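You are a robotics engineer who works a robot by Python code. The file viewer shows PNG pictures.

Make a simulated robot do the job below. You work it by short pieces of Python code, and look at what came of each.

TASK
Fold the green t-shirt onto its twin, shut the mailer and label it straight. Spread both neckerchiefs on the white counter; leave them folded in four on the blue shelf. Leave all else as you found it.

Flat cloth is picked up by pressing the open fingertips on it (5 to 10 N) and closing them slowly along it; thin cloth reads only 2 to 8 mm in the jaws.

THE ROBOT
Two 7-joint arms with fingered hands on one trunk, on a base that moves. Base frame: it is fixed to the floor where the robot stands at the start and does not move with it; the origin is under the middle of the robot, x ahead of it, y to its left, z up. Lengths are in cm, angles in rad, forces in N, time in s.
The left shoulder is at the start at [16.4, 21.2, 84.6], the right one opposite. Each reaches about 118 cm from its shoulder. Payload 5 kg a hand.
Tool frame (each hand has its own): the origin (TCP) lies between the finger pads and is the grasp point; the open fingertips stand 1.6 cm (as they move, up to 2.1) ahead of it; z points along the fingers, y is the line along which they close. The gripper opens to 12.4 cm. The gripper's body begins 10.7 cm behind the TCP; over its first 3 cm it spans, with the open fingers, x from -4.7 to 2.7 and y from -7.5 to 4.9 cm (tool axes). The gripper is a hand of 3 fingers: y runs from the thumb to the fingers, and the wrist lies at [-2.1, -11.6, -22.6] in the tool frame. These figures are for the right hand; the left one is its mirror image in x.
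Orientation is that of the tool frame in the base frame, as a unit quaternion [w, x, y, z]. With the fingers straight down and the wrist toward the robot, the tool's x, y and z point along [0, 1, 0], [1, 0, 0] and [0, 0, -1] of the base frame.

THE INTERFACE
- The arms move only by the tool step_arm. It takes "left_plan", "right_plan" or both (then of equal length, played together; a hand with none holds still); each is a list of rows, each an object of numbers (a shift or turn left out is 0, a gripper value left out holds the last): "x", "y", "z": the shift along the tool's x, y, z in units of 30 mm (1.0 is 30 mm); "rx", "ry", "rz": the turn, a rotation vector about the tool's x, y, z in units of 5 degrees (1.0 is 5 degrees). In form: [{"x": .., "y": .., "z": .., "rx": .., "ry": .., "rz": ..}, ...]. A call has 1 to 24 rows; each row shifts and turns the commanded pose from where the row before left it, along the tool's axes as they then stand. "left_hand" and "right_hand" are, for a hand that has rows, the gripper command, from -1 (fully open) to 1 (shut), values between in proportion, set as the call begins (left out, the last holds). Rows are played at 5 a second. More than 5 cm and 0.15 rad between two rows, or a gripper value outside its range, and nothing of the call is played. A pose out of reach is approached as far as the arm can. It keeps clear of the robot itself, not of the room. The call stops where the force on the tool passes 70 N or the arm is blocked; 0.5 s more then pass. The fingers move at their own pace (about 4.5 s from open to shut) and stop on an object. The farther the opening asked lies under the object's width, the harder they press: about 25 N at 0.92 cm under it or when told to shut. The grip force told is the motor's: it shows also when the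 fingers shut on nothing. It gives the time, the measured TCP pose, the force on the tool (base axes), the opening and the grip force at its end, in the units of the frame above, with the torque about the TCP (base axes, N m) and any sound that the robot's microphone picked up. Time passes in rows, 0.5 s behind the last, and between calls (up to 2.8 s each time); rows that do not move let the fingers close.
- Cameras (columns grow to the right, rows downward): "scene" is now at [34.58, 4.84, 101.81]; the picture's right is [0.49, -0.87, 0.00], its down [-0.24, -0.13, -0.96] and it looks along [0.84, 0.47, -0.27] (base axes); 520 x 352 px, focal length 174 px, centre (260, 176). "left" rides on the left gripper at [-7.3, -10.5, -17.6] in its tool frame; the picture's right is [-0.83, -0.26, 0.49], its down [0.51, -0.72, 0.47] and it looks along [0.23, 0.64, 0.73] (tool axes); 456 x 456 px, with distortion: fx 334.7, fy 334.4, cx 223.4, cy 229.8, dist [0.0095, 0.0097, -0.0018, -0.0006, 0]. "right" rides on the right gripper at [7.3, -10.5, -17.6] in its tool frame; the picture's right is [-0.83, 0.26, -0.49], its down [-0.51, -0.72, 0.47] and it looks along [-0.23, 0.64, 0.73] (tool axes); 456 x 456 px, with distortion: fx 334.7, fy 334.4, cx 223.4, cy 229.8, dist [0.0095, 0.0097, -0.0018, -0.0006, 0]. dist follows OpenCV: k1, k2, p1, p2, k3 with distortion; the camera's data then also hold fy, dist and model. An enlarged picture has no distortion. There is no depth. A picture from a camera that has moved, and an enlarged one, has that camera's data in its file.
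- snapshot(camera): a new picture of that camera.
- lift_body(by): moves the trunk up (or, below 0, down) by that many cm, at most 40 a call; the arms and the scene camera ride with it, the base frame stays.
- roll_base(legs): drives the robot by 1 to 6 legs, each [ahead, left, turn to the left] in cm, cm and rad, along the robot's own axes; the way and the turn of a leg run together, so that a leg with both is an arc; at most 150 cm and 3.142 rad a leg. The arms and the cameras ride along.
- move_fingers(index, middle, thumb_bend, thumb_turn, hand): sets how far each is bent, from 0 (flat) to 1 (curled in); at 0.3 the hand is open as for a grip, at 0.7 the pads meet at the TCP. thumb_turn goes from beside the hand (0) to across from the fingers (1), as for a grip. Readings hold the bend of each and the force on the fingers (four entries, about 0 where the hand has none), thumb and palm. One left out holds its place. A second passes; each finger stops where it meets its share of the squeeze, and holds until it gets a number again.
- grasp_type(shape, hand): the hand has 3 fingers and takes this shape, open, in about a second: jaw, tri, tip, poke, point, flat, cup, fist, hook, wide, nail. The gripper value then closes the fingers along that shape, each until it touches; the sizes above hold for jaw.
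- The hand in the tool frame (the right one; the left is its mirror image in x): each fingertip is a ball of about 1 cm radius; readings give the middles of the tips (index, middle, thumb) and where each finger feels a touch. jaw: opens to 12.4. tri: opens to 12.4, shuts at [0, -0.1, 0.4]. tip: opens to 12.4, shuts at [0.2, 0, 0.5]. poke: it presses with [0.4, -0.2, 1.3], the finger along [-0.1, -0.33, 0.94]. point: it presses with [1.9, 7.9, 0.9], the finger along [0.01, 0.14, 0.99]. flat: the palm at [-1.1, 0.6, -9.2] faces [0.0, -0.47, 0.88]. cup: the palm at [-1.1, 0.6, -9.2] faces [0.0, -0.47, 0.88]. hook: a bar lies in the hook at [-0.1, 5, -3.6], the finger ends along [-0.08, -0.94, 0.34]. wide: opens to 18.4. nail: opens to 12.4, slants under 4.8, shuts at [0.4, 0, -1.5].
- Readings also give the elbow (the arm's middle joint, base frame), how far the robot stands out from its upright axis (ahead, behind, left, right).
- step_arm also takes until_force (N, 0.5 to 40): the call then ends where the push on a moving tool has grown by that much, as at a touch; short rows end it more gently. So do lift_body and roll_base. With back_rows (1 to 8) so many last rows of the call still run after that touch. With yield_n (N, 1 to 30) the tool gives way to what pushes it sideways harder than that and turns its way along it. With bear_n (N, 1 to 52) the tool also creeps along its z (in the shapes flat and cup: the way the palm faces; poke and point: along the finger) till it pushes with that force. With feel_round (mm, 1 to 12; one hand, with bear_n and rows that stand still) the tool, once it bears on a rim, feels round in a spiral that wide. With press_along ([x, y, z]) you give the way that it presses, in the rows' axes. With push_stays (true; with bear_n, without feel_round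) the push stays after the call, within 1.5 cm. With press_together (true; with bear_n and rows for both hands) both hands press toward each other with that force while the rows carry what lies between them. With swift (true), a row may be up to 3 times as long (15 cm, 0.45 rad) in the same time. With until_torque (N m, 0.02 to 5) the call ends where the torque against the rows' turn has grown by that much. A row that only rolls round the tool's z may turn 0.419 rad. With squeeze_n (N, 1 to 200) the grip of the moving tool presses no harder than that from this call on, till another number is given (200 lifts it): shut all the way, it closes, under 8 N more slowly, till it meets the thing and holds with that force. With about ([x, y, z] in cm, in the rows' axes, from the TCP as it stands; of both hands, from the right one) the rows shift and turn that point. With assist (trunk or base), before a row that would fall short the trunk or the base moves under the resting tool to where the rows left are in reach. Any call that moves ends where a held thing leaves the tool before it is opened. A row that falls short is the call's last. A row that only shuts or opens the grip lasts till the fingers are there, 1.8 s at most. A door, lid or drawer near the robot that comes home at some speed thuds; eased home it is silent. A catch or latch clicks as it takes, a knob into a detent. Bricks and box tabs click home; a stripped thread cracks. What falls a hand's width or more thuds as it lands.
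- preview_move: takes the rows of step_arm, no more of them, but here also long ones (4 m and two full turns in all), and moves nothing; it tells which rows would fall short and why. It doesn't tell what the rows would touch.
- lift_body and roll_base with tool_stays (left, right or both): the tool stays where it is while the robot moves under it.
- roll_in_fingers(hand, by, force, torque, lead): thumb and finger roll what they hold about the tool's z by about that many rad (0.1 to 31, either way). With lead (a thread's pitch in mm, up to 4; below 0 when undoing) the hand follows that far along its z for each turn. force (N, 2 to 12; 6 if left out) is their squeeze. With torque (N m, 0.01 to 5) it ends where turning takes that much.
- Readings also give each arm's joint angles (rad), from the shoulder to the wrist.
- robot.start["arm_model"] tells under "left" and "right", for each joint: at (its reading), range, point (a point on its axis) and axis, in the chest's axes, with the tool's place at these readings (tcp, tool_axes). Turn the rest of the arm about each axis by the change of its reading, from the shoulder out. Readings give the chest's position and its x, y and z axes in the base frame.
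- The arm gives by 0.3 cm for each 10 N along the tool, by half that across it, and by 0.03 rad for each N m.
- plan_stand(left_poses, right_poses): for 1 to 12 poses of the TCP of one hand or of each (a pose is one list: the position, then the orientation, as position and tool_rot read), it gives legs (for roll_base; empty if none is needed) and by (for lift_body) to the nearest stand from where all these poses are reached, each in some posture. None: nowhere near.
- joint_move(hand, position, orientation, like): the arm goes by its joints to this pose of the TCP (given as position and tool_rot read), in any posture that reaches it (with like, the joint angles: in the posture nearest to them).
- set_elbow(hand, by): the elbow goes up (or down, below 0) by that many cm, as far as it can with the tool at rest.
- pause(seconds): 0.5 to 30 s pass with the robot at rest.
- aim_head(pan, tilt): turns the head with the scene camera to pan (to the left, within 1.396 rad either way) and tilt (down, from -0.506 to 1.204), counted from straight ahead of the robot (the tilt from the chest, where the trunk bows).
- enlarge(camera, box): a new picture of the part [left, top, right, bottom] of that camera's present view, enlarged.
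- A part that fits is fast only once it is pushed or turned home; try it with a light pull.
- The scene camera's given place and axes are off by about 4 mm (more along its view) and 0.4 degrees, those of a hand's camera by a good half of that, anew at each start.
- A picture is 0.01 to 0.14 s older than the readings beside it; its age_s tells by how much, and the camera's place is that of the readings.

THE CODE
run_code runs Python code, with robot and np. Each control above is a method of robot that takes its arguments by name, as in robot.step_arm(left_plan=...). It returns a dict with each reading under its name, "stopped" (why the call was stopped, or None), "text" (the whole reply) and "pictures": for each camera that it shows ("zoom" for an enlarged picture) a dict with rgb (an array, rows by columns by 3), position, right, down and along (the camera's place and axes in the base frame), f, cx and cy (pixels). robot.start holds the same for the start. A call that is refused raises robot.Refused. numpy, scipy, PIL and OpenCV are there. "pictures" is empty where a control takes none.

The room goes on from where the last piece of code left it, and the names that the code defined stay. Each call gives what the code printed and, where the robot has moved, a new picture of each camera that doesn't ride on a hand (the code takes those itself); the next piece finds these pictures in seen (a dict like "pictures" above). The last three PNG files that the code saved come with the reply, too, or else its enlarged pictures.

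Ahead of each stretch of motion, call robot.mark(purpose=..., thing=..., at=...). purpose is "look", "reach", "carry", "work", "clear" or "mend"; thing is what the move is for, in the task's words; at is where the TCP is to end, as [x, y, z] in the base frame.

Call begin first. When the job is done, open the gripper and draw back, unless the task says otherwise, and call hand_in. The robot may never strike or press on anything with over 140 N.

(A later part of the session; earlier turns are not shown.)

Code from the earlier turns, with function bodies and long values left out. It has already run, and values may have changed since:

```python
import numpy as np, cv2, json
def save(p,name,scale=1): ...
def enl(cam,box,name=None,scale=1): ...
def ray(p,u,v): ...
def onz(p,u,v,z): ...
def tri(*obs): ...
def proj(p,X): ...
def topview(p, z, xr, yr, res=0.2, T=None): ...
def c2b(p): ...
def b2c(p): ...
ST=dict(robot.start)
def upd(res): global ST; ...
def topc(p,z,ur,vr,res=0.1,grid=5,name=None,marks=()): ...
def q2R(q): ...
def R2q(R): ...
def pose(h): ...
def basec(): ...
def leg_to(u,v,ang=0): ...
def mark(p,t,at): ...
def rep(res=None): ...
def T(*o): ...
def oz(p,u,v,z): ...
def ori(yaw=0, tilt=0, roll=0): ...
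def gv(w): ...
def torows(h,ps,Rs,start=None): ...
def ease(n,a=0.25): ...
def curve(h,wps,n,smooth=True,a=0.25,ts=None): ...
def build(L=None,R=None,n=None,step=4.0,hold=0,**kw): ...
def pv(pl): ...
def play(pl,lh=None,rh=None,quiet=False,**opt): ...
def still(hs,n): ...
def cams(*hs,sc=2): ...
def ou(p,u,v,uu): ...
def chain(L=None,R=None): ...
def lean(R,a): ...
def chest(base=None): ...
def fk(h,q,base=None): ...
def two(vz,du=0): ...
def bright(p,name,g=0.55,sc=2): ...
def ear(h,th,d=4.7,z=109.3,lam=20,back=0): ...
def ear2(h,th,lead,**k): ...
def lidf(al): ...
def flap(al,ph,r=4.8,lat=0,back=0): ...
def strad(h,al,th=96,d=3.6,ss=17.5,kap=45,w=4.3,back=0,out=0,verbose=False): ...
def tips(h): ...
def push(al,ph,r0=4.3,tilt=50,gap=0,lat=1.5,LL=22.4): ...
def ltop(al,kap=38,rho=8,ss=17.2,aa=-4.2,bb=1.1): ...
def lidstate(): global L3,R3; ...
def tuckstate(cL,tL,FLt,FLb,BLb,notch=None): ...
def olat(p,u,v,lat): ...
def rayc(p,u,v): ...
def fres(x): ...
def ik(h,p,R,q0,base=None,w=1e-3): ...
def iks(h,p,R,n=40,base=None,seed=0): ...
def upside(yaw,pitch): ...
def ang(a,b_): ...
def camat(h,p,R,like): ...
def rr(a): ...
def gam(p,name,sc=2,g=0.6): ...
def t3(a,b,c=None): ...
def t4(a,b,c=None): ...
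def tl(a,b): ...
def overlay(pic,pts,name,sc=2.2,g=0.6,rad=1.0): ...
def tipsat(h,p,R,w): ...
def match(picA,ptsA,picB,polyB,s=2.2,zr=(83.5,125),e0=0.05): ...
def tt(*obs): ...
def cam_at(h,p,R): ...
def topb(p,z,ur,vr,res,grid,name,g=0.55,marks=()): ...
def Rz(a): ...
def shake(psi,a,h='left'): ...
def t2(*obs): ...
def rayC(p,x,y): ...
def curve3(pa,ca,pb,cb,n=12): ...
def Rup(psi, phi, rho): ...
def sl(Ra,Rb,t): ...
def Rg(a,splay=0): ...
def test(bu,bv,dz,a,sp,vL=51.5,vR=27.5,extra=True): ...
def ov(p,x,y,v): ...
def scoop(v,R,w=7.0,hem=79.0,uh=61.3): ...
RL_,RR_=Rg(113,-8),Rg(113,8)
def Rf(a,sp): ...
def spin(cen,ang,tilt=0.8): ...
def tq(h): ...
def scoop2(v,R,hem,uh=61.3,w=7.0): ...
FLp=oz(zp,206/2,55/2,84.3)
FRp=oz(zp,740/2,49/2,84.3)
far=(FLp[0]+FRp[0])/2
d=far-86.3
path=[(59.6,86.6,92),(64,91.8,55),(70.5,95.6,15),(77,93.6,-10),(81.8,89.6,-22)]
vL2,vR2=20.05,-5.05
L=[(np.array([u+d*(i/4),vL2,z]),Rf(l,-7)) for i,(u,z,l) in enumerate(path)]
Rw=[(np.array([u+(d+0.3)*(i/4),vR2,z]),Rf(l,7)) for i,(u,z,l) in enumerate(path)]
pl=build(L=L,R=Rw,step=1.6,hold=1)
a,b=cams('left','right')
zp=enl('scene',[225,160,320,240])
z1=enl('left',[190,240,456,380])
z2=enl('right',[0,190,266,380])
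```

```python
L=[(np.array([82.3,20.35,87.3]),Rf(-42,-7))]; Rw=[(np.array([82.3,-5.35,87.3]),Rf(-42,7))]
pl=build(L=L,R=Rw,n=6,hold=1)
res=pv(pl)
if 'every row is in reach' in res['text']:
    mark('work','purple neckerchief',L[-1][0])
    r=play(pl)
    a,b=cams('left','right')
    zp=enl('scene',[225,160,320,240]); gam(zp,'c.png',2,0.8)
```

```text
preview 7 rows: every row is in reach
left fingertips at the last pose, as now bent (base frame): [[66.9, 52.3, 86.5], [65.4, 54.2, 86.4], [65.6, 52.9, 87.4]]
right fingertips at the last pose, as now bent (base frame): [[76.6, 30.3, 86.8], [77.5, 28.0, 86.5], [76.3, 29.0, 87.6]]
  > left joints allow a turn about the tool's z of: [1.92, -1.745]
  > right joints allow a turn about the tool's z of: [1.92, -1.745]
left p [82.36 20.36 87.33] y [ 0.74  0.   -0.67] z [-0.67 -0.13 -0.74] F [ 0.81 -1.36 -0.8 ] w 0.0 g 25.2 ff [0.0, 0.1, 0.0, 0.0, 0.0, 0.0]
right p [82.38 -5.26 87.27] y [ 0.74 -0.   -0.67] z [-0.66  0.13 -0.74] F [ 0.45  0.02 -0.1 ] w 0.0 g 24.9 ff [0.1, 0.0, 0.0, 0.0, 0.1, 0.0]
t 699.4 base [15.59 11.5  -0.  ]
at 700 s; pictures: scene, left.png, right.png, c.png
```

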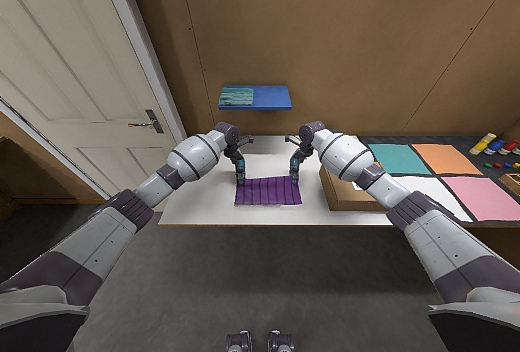

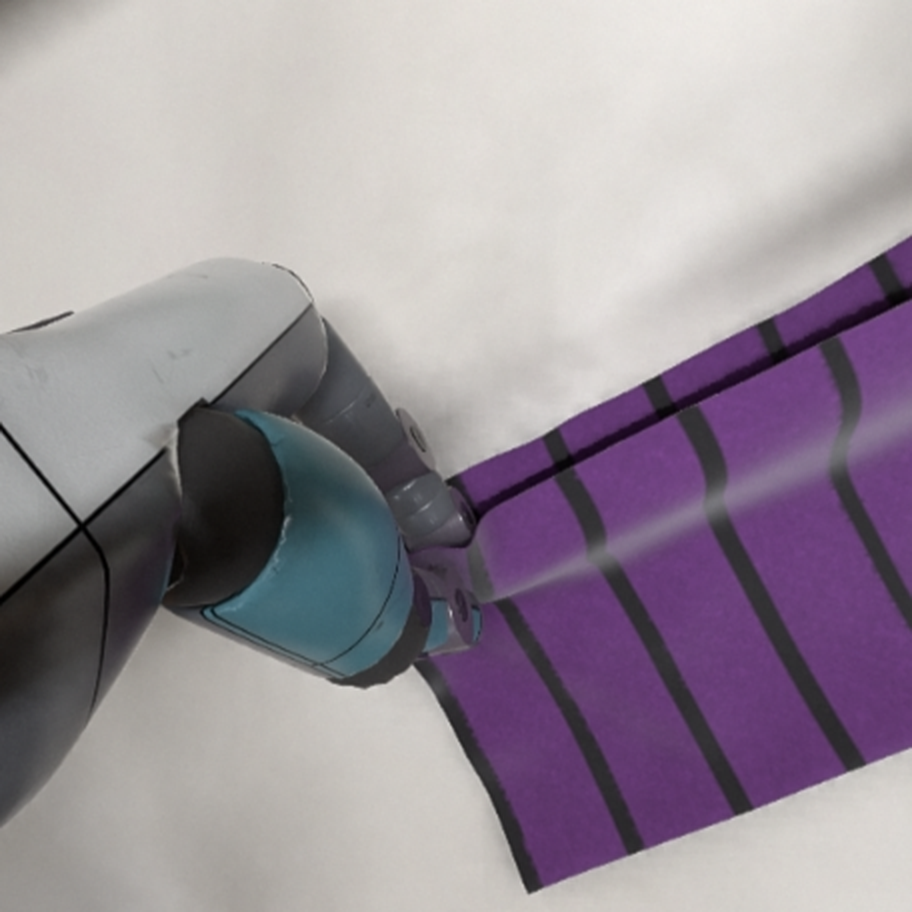

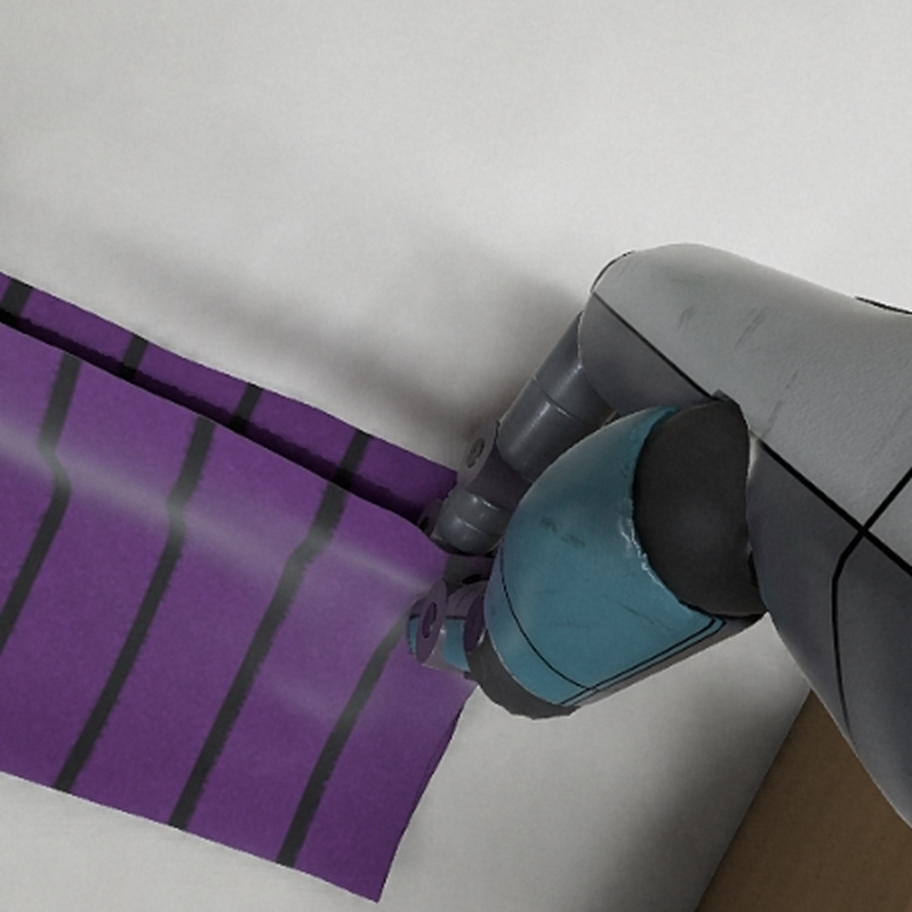

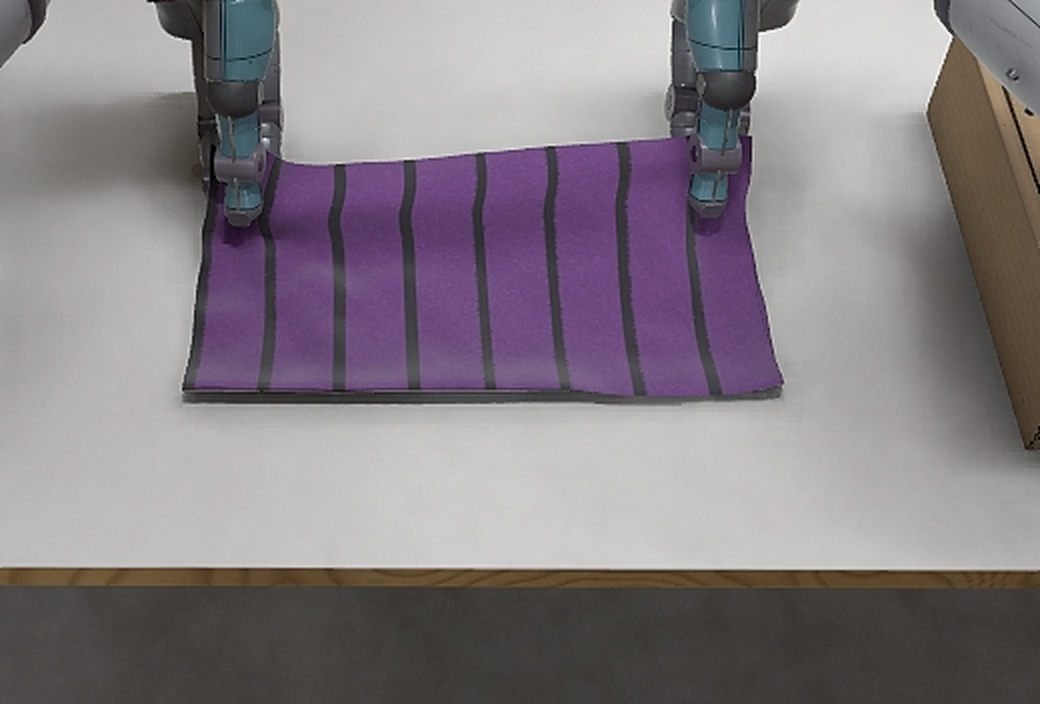

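```python
pL,RLc=pose('left'); pR,RRc=pose('right')
mark('clear','purple neckerchief',pL+[7,0,6])
pl=build(L=[(pL+[1.8,-0.2,1.0],Rf(-36,-7))],R=[(pR+[1.8,0.2,1.0],Rf(-36,7))],n=6,hold=1)
r=play(pl,lh=gv(4.5),rh=gv(4.5),quiet=True)
print(tips('left'),tips('right'))
pL,RLc=pose('left'); pR,RRc=pose('right')
pl=build(L=[(pL+[3.0,0,0.8],Rf(-28,-5)),(pL+[3.0,0,5.5],Rf(-12,-2))],R=[(pR+[3.0,0,0.8],Rf(-28,5)),(pR+[3.0,0,5.5],Rf(-12,2))],step=1.6)
r=play(pl)
a,b=cams('left','right')
zp=enl('scene',[225,160,320,240]); topb(zp,84.6,(58,94),(-14,30),0.05,5,'c.png',g=0.8)
```

```text
[[86.54 19.24 86.03]
 [86.39 21.57 85.79]
 [81.29 20.09 89.75]] [[86.44 -4.25 85.99]
 [86.35 -6.62 85.82]
 [81.17 -4.92 89.92]]
  > left joints allow a turn about the tool's z of: [3.491, -2.269]
  > right joints allow a turn about the tool's z of: [2.443, -3.491]
left p [87.13 20.24 93.72] y [ 0.98  0.   -0.21] z [-0.21 -0.03 -0.98] F [-0.09  0.04 -0.4 ] w 4.53 g 0.0 ff [0.0, 0.0, 0.0, 0.1, 0.0, 0.1]
right p [87.14 -5.13 93.69] y [ 0.98 -0.01 -0.21] z [-0.21  0.03 -0.98] F [ 0.15 -0.4   0.2 ] w 4.38 g 0.1 ff [0.1, 0.0, 0.1, 0.1, 0.1, 0.1]
t 704.1 base [15.59 11.5  -0.  ]
at 704 s; pictures: scene, left.png, right.png, c.png
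```

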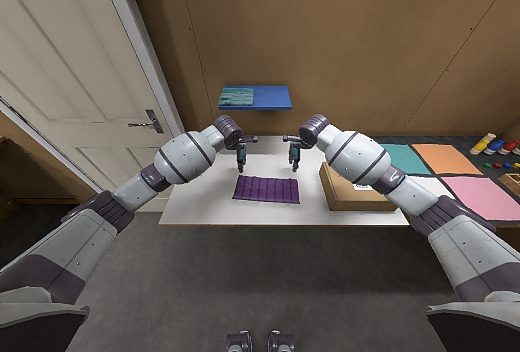

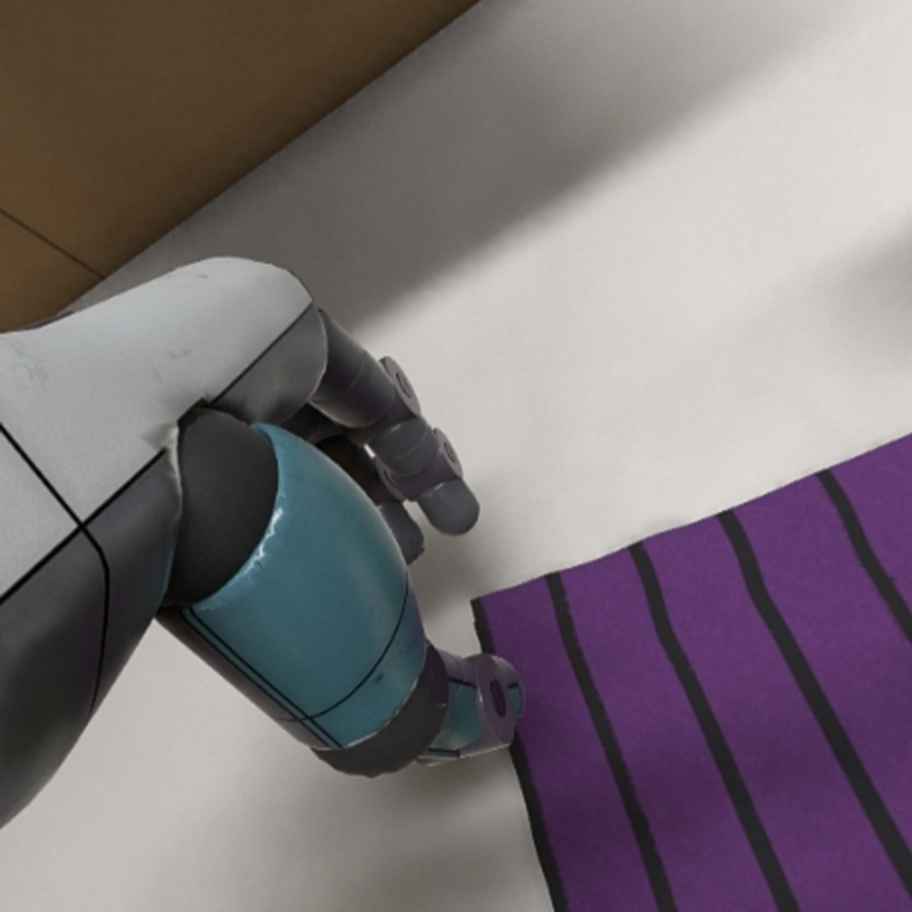

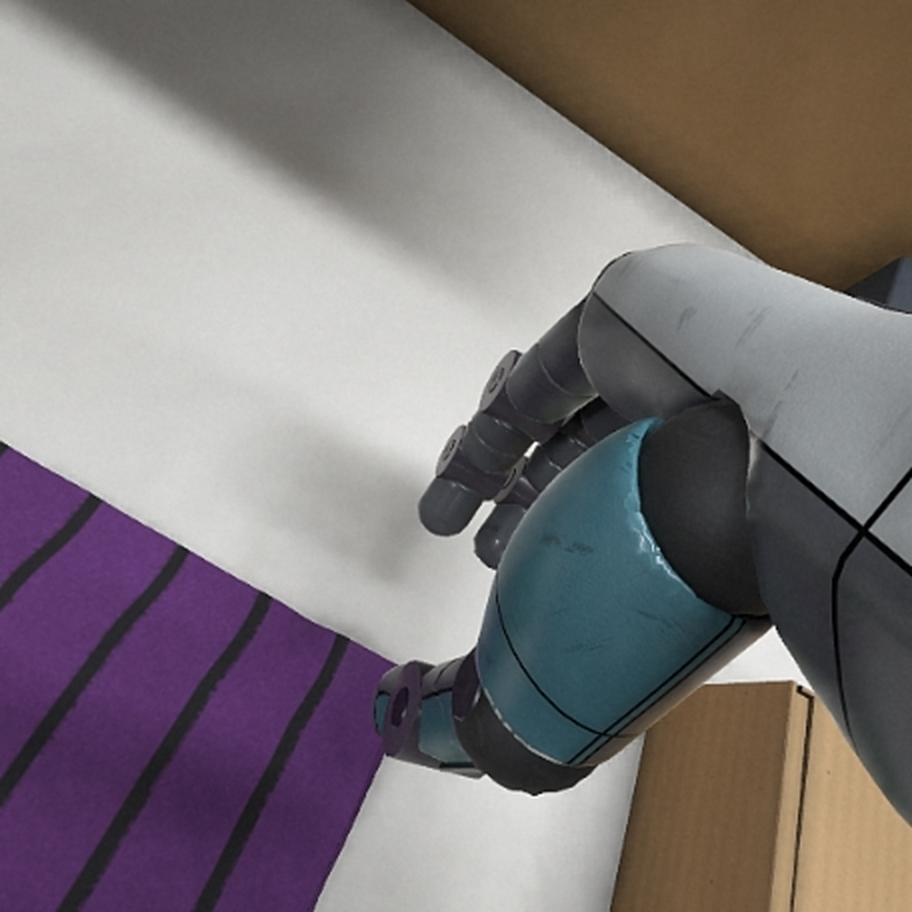

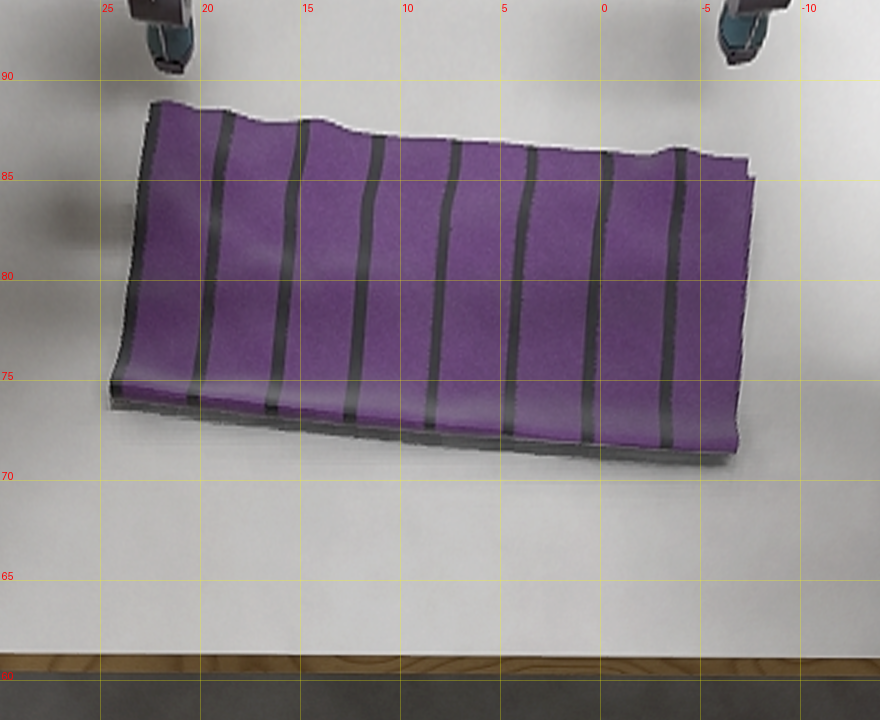

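```python
z1=enl('left',[210,270,340,456]); gam(z1,'a.png',2,0.6)
z2=enl('scene',[226,168,306,212]); gam(z2,'b.png',2,0.7)
z3=enl('right',[100,290,230,456]); gam(z3,'c.png',2,0.6)
```

```text
at 704 s; pictures: a.png, b.png, c.png
```

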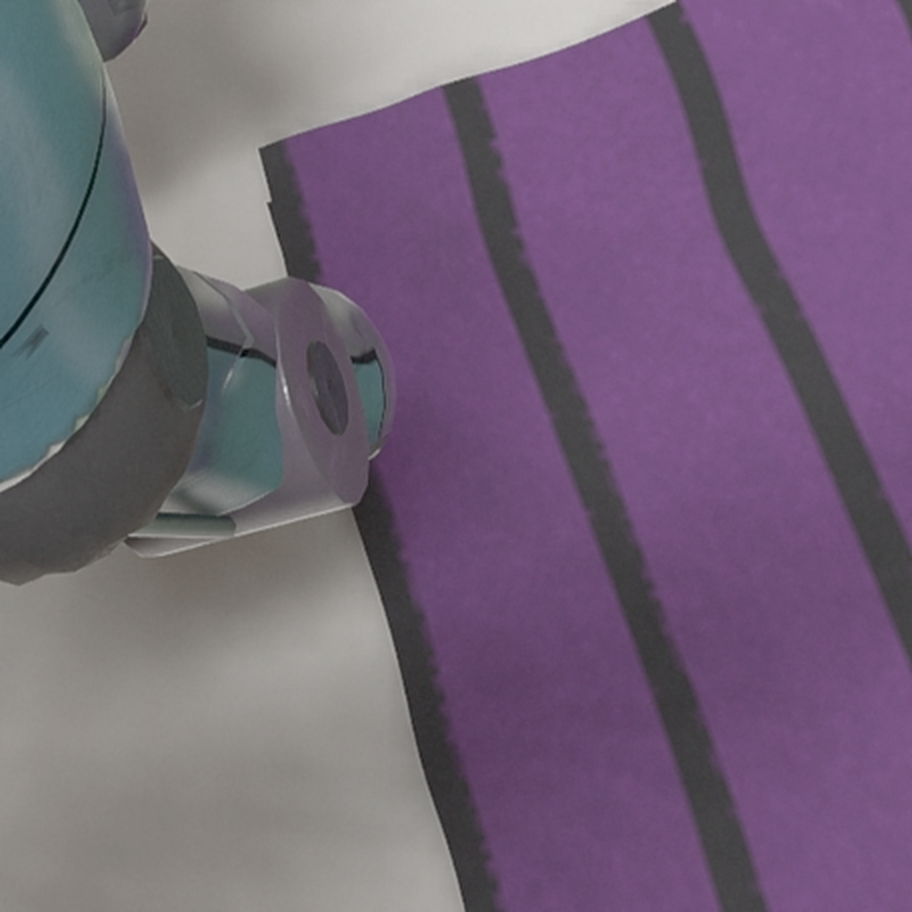

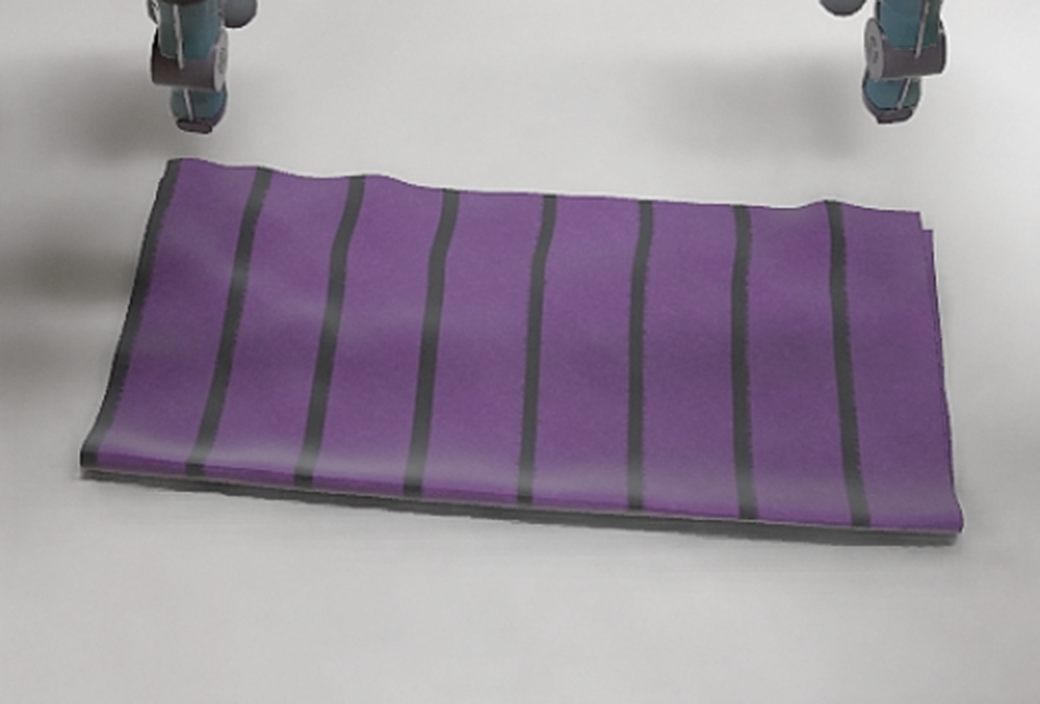

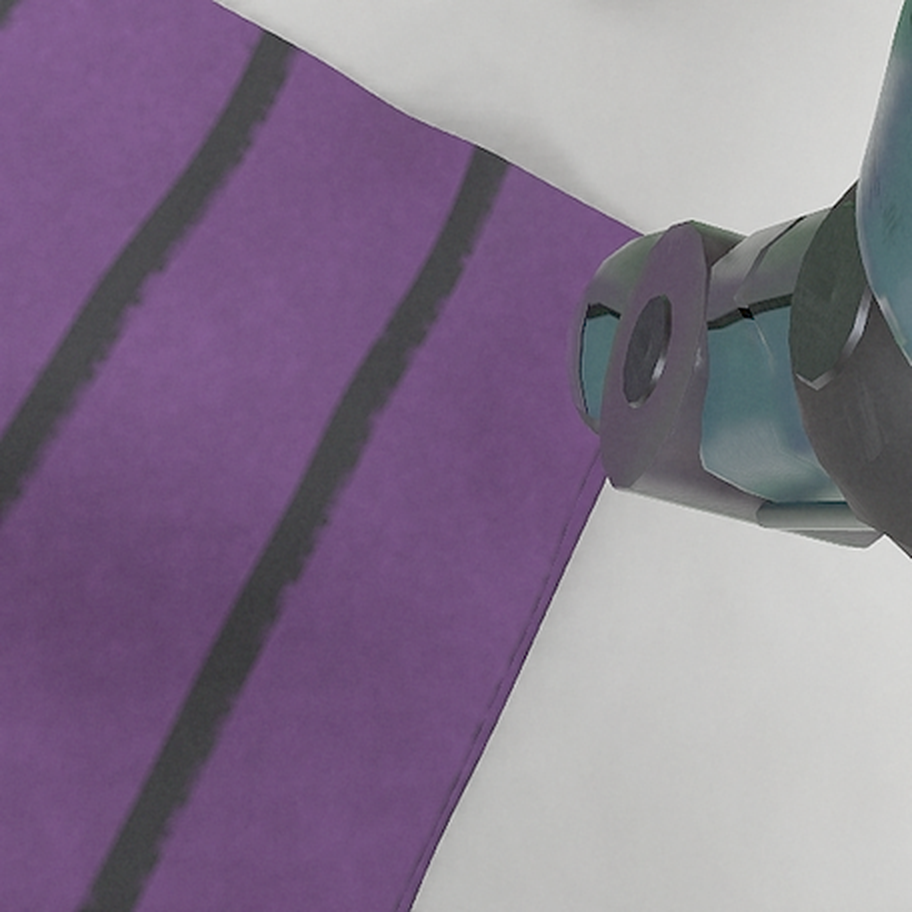

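```python
def strip_pose(c,phi,z=85.8):
    # phi: CW angle of s axis from +v toward +u
    s=np.array([np.sin(np.radians(phi)),np.cos(np.radians(phi)),0]); t=np.array([np.cos(np.radians(phi)),-np.sin(np.radians(phi)),0])
    c=np.array([c[0],c[1],z])
    return (c+11.3*s+0.5*t,ori(-phi,0.8)),(c-8*s-1.0*t,ori(90-phi,0.3))
c0=(79.8,8.15)
P=[strip_pose(c0,5,88),strip_pose(c0,5),strip_pose((79.5,7.6),35),strip_pose((79,7),65),strip_pose((78,6.5),90),strip_pose((71.3,6.5),90)]
chain(L=[p[0] for p in P],R=[p[1] for p in P])
v0=6.5; hs=5.1
def two(u,z,l,sp=30,hs=hs,v=None):
    v=v0 if v is None else v
    return (np.array([u,v+hs,z]),Rf(l,-sp)),(np.array([u,v-hs,z]),Rf(l,sp))
for sp in (25,30,35):
    Q=[two(60,95,40,sp,9),two(53,83,85,sp,6),two(55,81,113,sp),two(61,81,113,sp),two(58.3,82.8,113,sp),two(66,100,80,sp),two(80,122,70,sp),two(100,145,70,sp),two(118,147,70,sp),two(101,128,70,sp),two(106,128,30,sp),two(116.5,119,0,sp)]
    print(sp); chain(L=[p[0] for p in Q],R=[p[1] for p in Q])
```

```text
every row is in reach
left fingertips at the last pose, as now bent (base frame): [[73.1, 36.6, 85.3], [75.3, 37.5, 85.3], [71.2, 42.8, 85.4]]
right fingertips at the last pose, as now bent (base frame): [[57.0, 35.2, 85.4], [58.0, 33.1, 85.4], [51.3, 31.7, 85.5]]
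25
every row is in reach
left fingertips at the last pose, as now bent (base frame): [[104.4, 59.4, 118.9], [103.5, 61.4, 117.9], [98.1, 57.5, 118.6]]
right fingertips at the last pose, as now bent (base frame): [[107.8, 52.0, 119.0], [108.7, 50.1, 118.0], [102.1, 48.6, 118.7]]
30
every row is in reach
left fingertips at the last pose, as now bent (base frame): [[104.4, 59.4, 119.0], [103.6, 61.3, 117.8], [98.2, 57.4, 118.7]]
right fingertips at the last pose, as now bent (base frame): [[107.8, 52.1, 119.1], [108.7, 50.2, 117.9], [102.1, 48.6, 118.8]]
35
every row is in reach
left fingertips at the last pose, as now bent (base frame): [[104.4, 59.4, 119.1], [103.6, 61.2, 117.7], [98.2, 57.4, 118.7]]
right fingertips at the last pose, as now bent (base frame): [[107.8, 52.1, 119.2], [108.6, 50.3, 117.8], [102.1, 48.6, 118.8]]
at 704 s; pictures: scene
```

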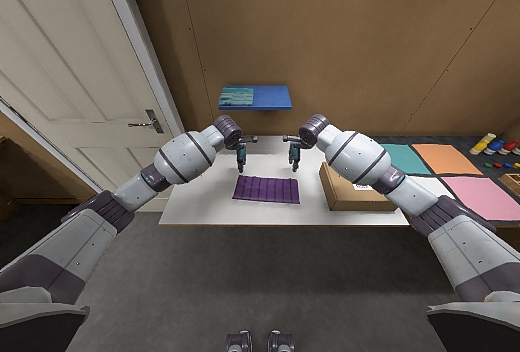

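```python
A,B=strip_pose(c0,5,87.6)
print(A[0],B[0])
L=[(A[0]+[1.5,0.2,3.5],sl(pose('left')[1],A[1],0.8)),A]; Rw=[(B[0]+[2.0,-1.2,4.0],sl(pose('right')[1],B[1],0.8)),B]
mark('reach','purple neckerchief',A[0])
pl=build(L=L,R=Rw,step=2.5,hold=1)
r=play(pl,lh=gv(8),rh=gv(2.6),quiet=True)
T0={h:tq(h) for h in('left','right')}; F0={h:b2c(ST[h+'_contact_force']) for h in('left','right')}
A,B=strip_pose(c0,5,86.0)
pl=build(L=[A],R=[B],n=2,hold=5)
r=play(pl,bear_n=8)
for h in T0: print(h,tq(h)-T0[h],b2c(ST[h+'_contact_force'])-F0[h])
print(tips('left'),tips('right'))
a,b=cams('left','right')
```

```text
[81.28 19.36 87.6 ] [78.11  0.27 87.6 ]
  > left joints allow a turn about the tool's z of: [3.84, -1.047]
  > right joints allow a turn about the tool's z of: [2.443, -2.618]
left p [81.31 19.39 85.77] y [ 1.   -0.09  0.01] z [ 0.01 -0.   -1.  ] F [-0.15  0.4   5.5 ] w 7.82 g 0.0 ff [0.0, 0.2, 0.0, 0.0, 0.0, 0.0]
right p [78.08  0.3  85.43] y [0.09 1.   0.  ] z [-0.  0. -1.] F [-0.51 -0.87  5.5 ] w 2.58 g 0.1 ff [0.0, 0.1, 0.1, 0.0, 1.5, 0.1]
t 708.9 base [15.59 11.5  -0.  ]
left [0.11 0.05 0.05] [-0.35 -0.28  5.6 ]
right [-0.11 -0.02  0.  ] [-0.42 -0.69  5.4 ]
[[86.25 18.06 85.34]
 [86.44 20.46 85.3 ]
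 [76.22 19.91 85.45]] [[77.5   2.64 84.95]
 [79.86  2.45 84.9 ]
 [77.87 -2.1  85.06]]
at 709 s; pictures: scene, left.png, right.png
```

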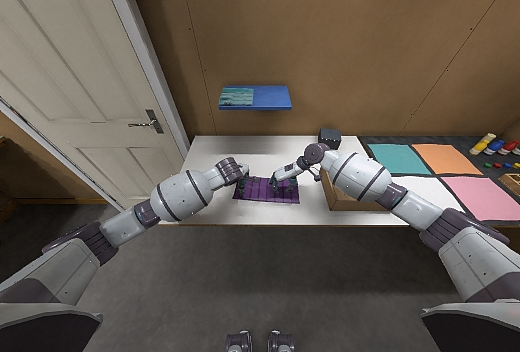

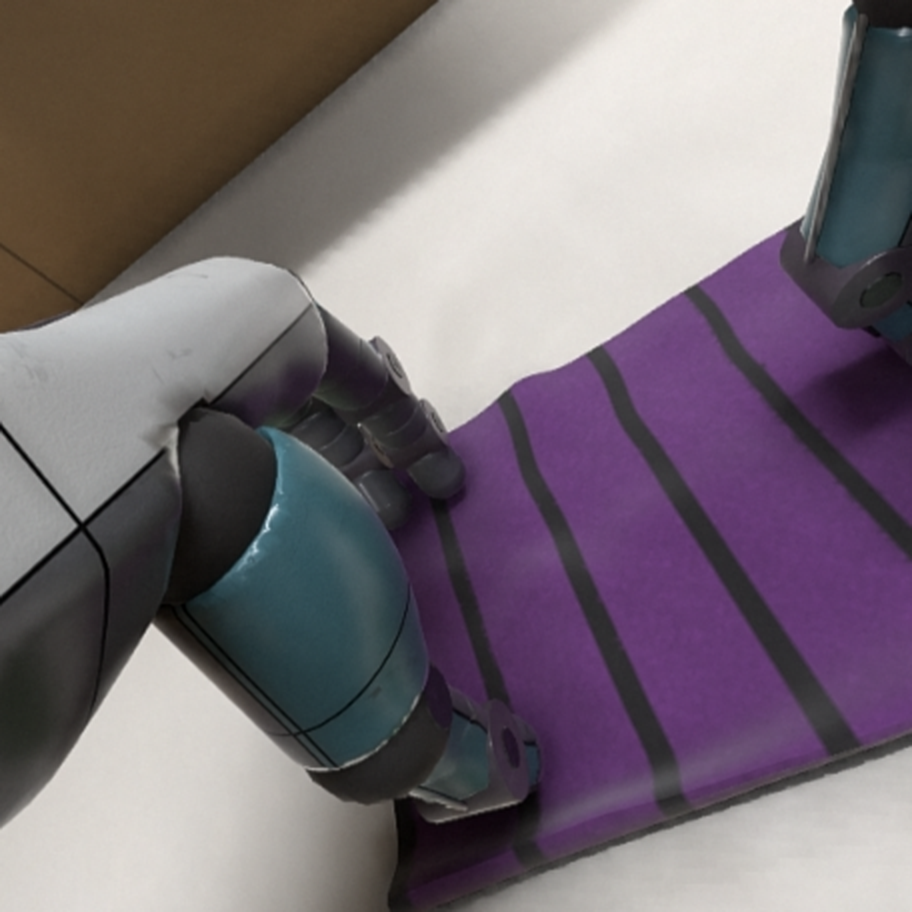

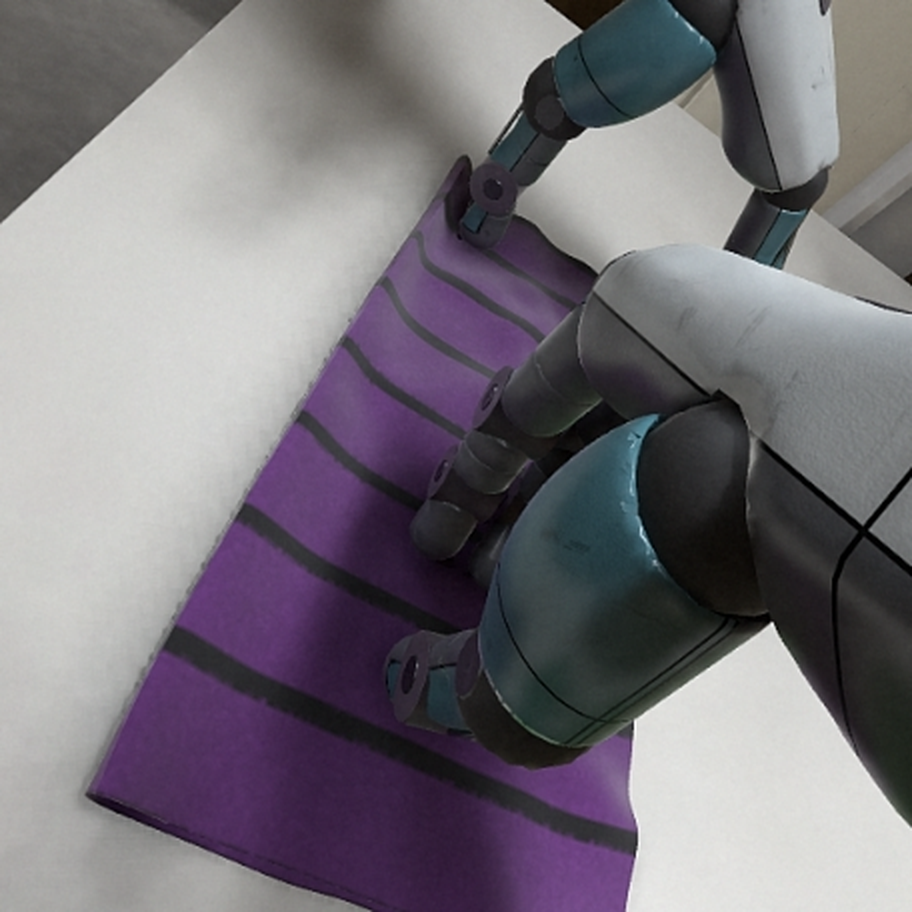

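```python
def rot_plan(phis,cs,n,hold=0,tiltR=0.0):
    zL=pose('left')[0][2]; zR=pose('right')[0][2]
    L=[];Rw=[]
    for ph,c in zip(phis,cs):
        A,B=strip_pose(c,ph); L.append((np.r_[A[0][:2],zL],A[1])); Rw.append((np.r_[B[0][:2],zR],ori(90-ph,tiltR)))
    return build(L=L,R=Rw,n=n,hold=hold),L,Rw
pl,L,Rw=rot_plan([15,25,35],[(79.7,8.0),(79.6,7.8),(79.5,7.6)],8,tiltR=-0.7)
mark('work','purple neckerchief',L[-1][0])
r=play(pl,bear_n=7)
a,b=cams('left','right')
zp=enl('scene',[225,160,320,240]); topb(zp,84.6,(58,100),(-14,30),0.05,5,'c.png',g=0.8)
```

```text
> left joints allow a turn about the tool's z of: [3.142, -2.443]
  > right joints allow a turn about the tool's z of: [2.269, -3.142]
left p [86.31 16.53 85.86] y [ 0.82 -0.57  0.01] z [ 0.01 -0.   -1.  ] F [-1.31  0.27  5.2 ] w 6.6 g 0.7 ff [0.0, 0.0, 0.0, 0.0, 0.1, 0.0]
right p [74.17  1.63 85.43] y [ 0.57  0.82 -0.  ] z [-0. -0. -1.] F [ 1.14 -1.84  7.5 ] w 2.62 g 0.0 ff [0.0, 0.1, 0.1, 0.0, 1.7, 0.1]
t 711.0 base [15.6  11.49 -0.  ]
at 711 s; pictures: scene, left.png, right.png, c.png
```

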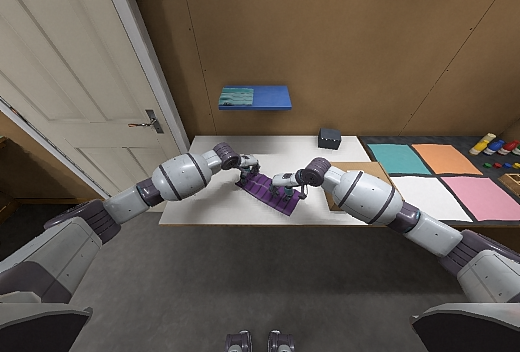

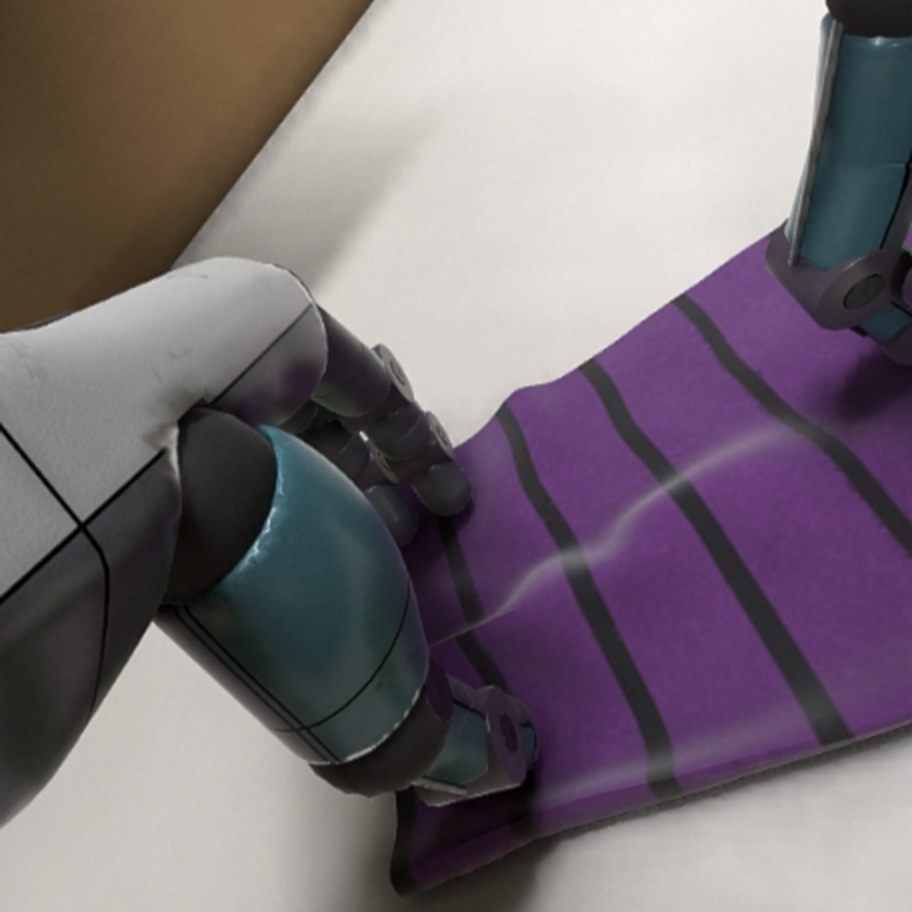

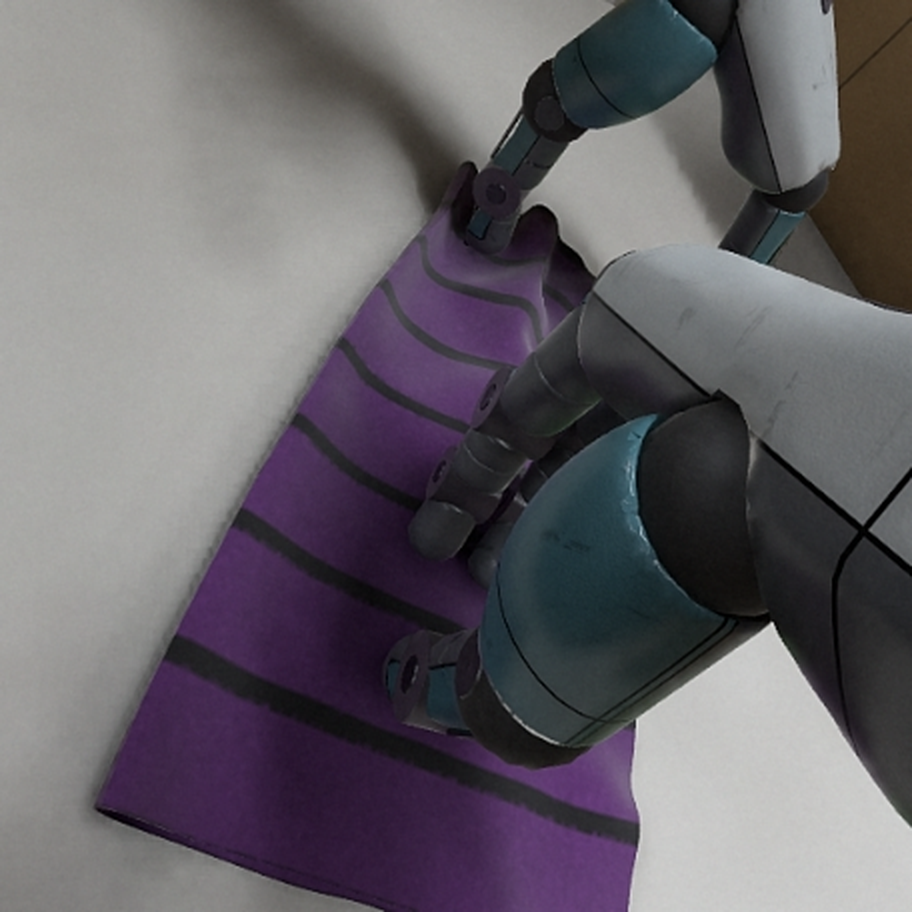

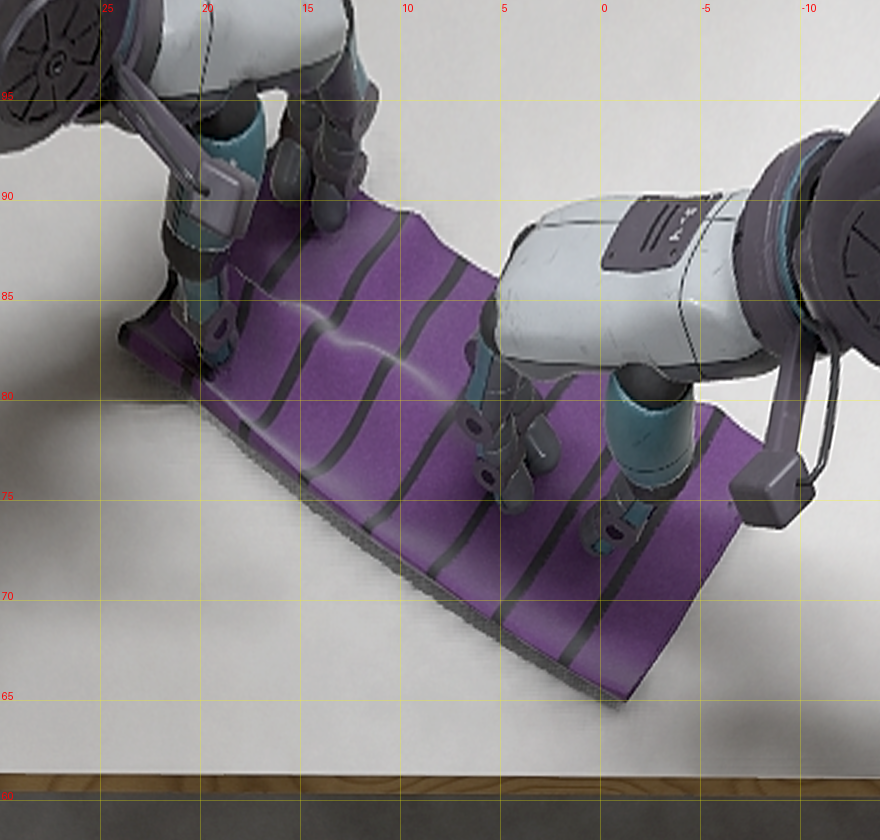

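```python
pl,L,Rw=rot_plan([48,62,76,90],[(79.4,7.4),(79.3,7.1),(78.8,6.8),(77.8,6.5)],15,hold=1,tiltR=-0.7)
mark('work','purple neckerchief',L[-1][0])
r=play(pl,lh=gv(8.6),bear_n=6)
a,b=cams('left','right')
zp=enl('scene',[225,160,320,240]); topb(zp,84.6,(56,100),(-14,30),0.05,5,'c.png',g=0.8)
```

```text
> left joints allow a turn about the tool's z of: [1.396, -2.269]
  > right joints allow a turn about the tool's z of: [1.571, -3.491]
left p [89.06  5.99 85.89] y [-0.01 -1.    0.01] z [ 0.01 -0.01 -1.  ] F [-0.45 -1.22  5.5 ] w 7.17 g 0.5 ff [0.0, 0.1, 0.1, 0.0, 0.0, 0.1]
right p [69.73  7.53 85.53] y [ 1.   -0.   -0.01] z [-0.01 -0.01 -1.  ] F [ 0.58 -1.37  6.5 ] w 2.6 g 0.0 ff [0.1, 0.1, 0.1, 0.0, 0.0, 0.0]
t 714.7 base [15.59 11.5  -0.  ]
at 715 s; pictures: scene, left.png, right.png, c.png
```

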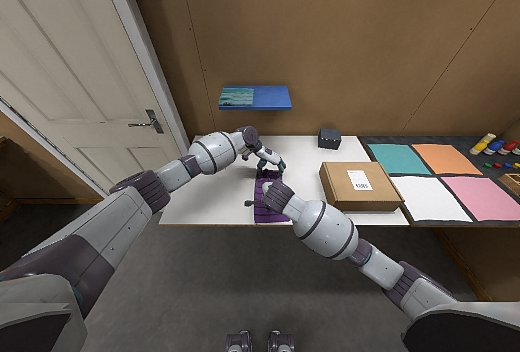

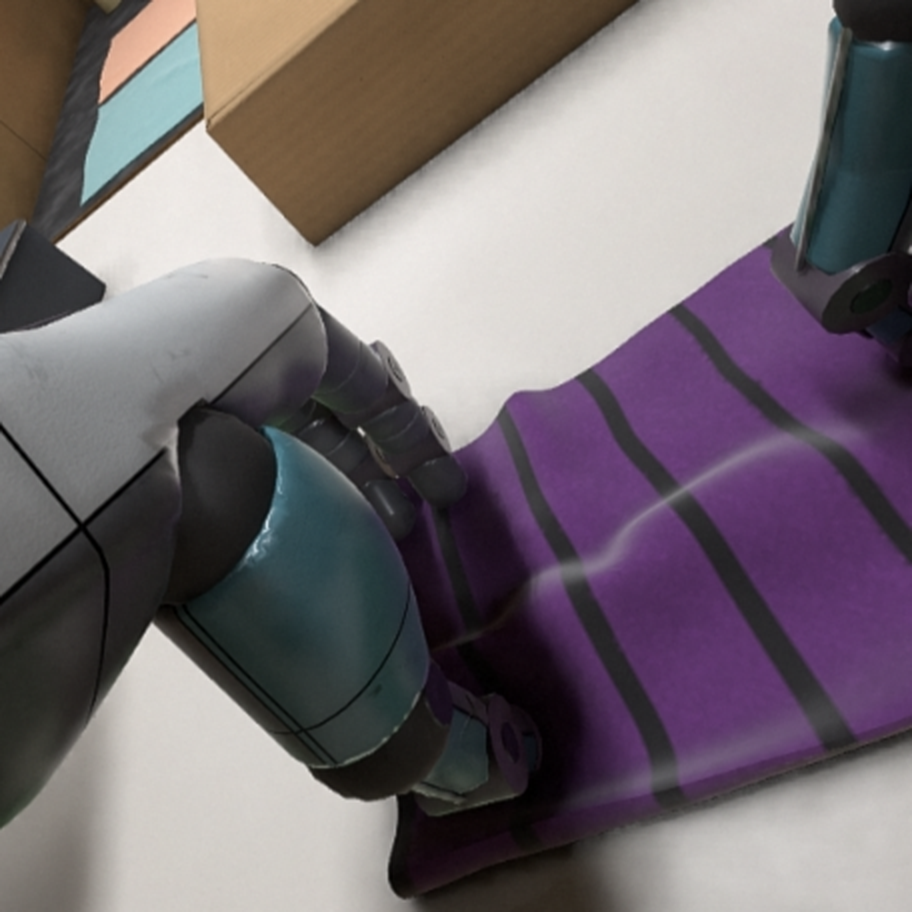

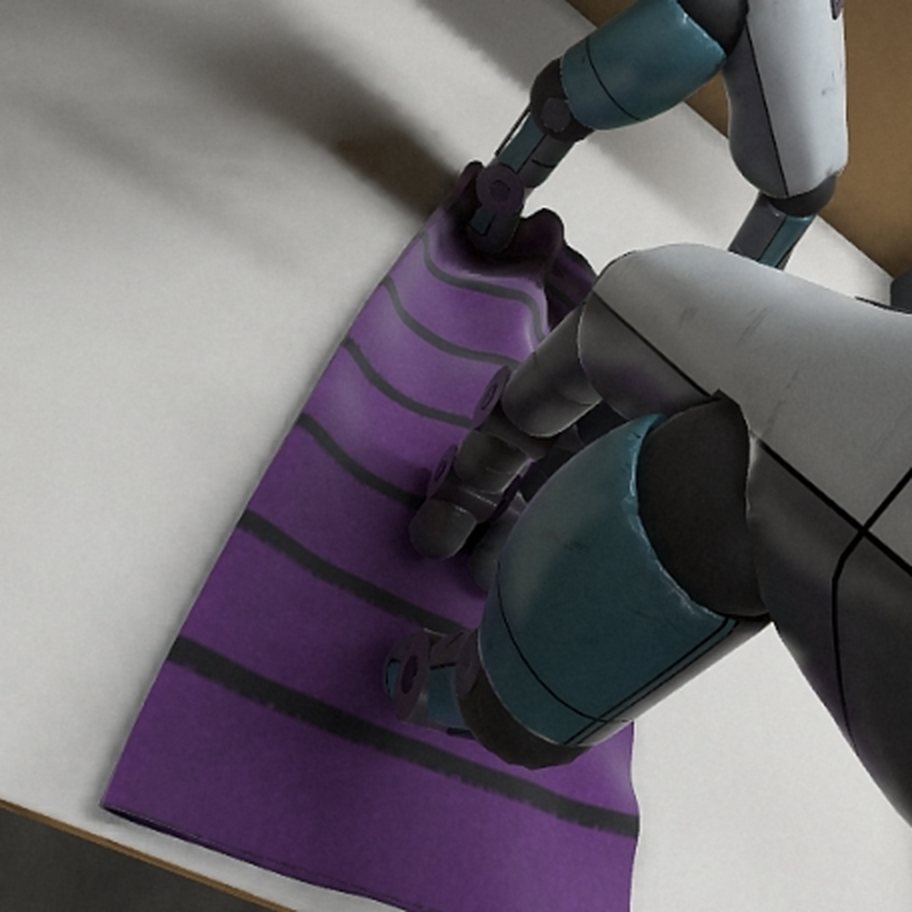

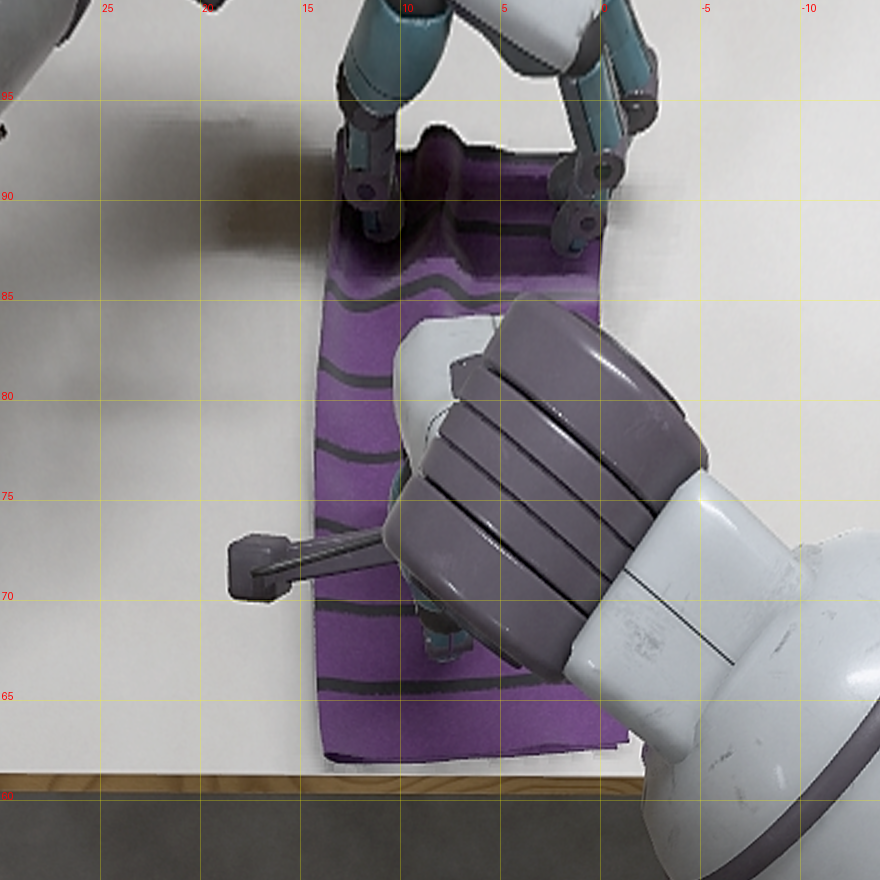

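```python
pL,RLc=pose('left'); pR,RRc=pose('right')
L=[(pL+[-5.8,0.2,0],ori(-90,0.8))]; Rw=[(pR+[-5.9,0,0],ori(-1,-0.7))]
mark('work','purple neckerchief',Rw[-1][0])
pl=build(L=L,R=Rw,n=9,hold=1)
r=play(pl,lh=gv(9.7),bear_n=6)
a,b=cams('left','right')
zp=enl('scene',[225,165,320,245]); topb(zp,84.6,(52,96),(-14,30),0.05,5,'c.png',g=0.8)
```

```text
> left joints allow a turn about the tool's z of: [2.269, -2.094]
  > right joints allow a turn about the tool's z of: [1.047, -3.491]
left p [83.36  6.15 85.84] y [ 0.   -1.    0.02] z [ 0.   -0.02 -1.  ] F [-0.46 -2.21  5.6 ] w 8.35 g 0.8 ff [0.0, 0.1, 0.1, 0.0, 0.0, 0.0]
right p [63.88  7.43 85.53] y [ 1.   -0.01 -0.01] z [-0.01  0.01 -1.  ] F [ 1.28 -0.81  6.9 ] w 2.53 g 0.0 ff [0.1, 0.1, 0.1, 0.1, 0.0, 0.0]
t 717.2 base [15.59 11.5  -0.  ]
at 718 s; pictures: scene, left.png, right.png, c.png
```

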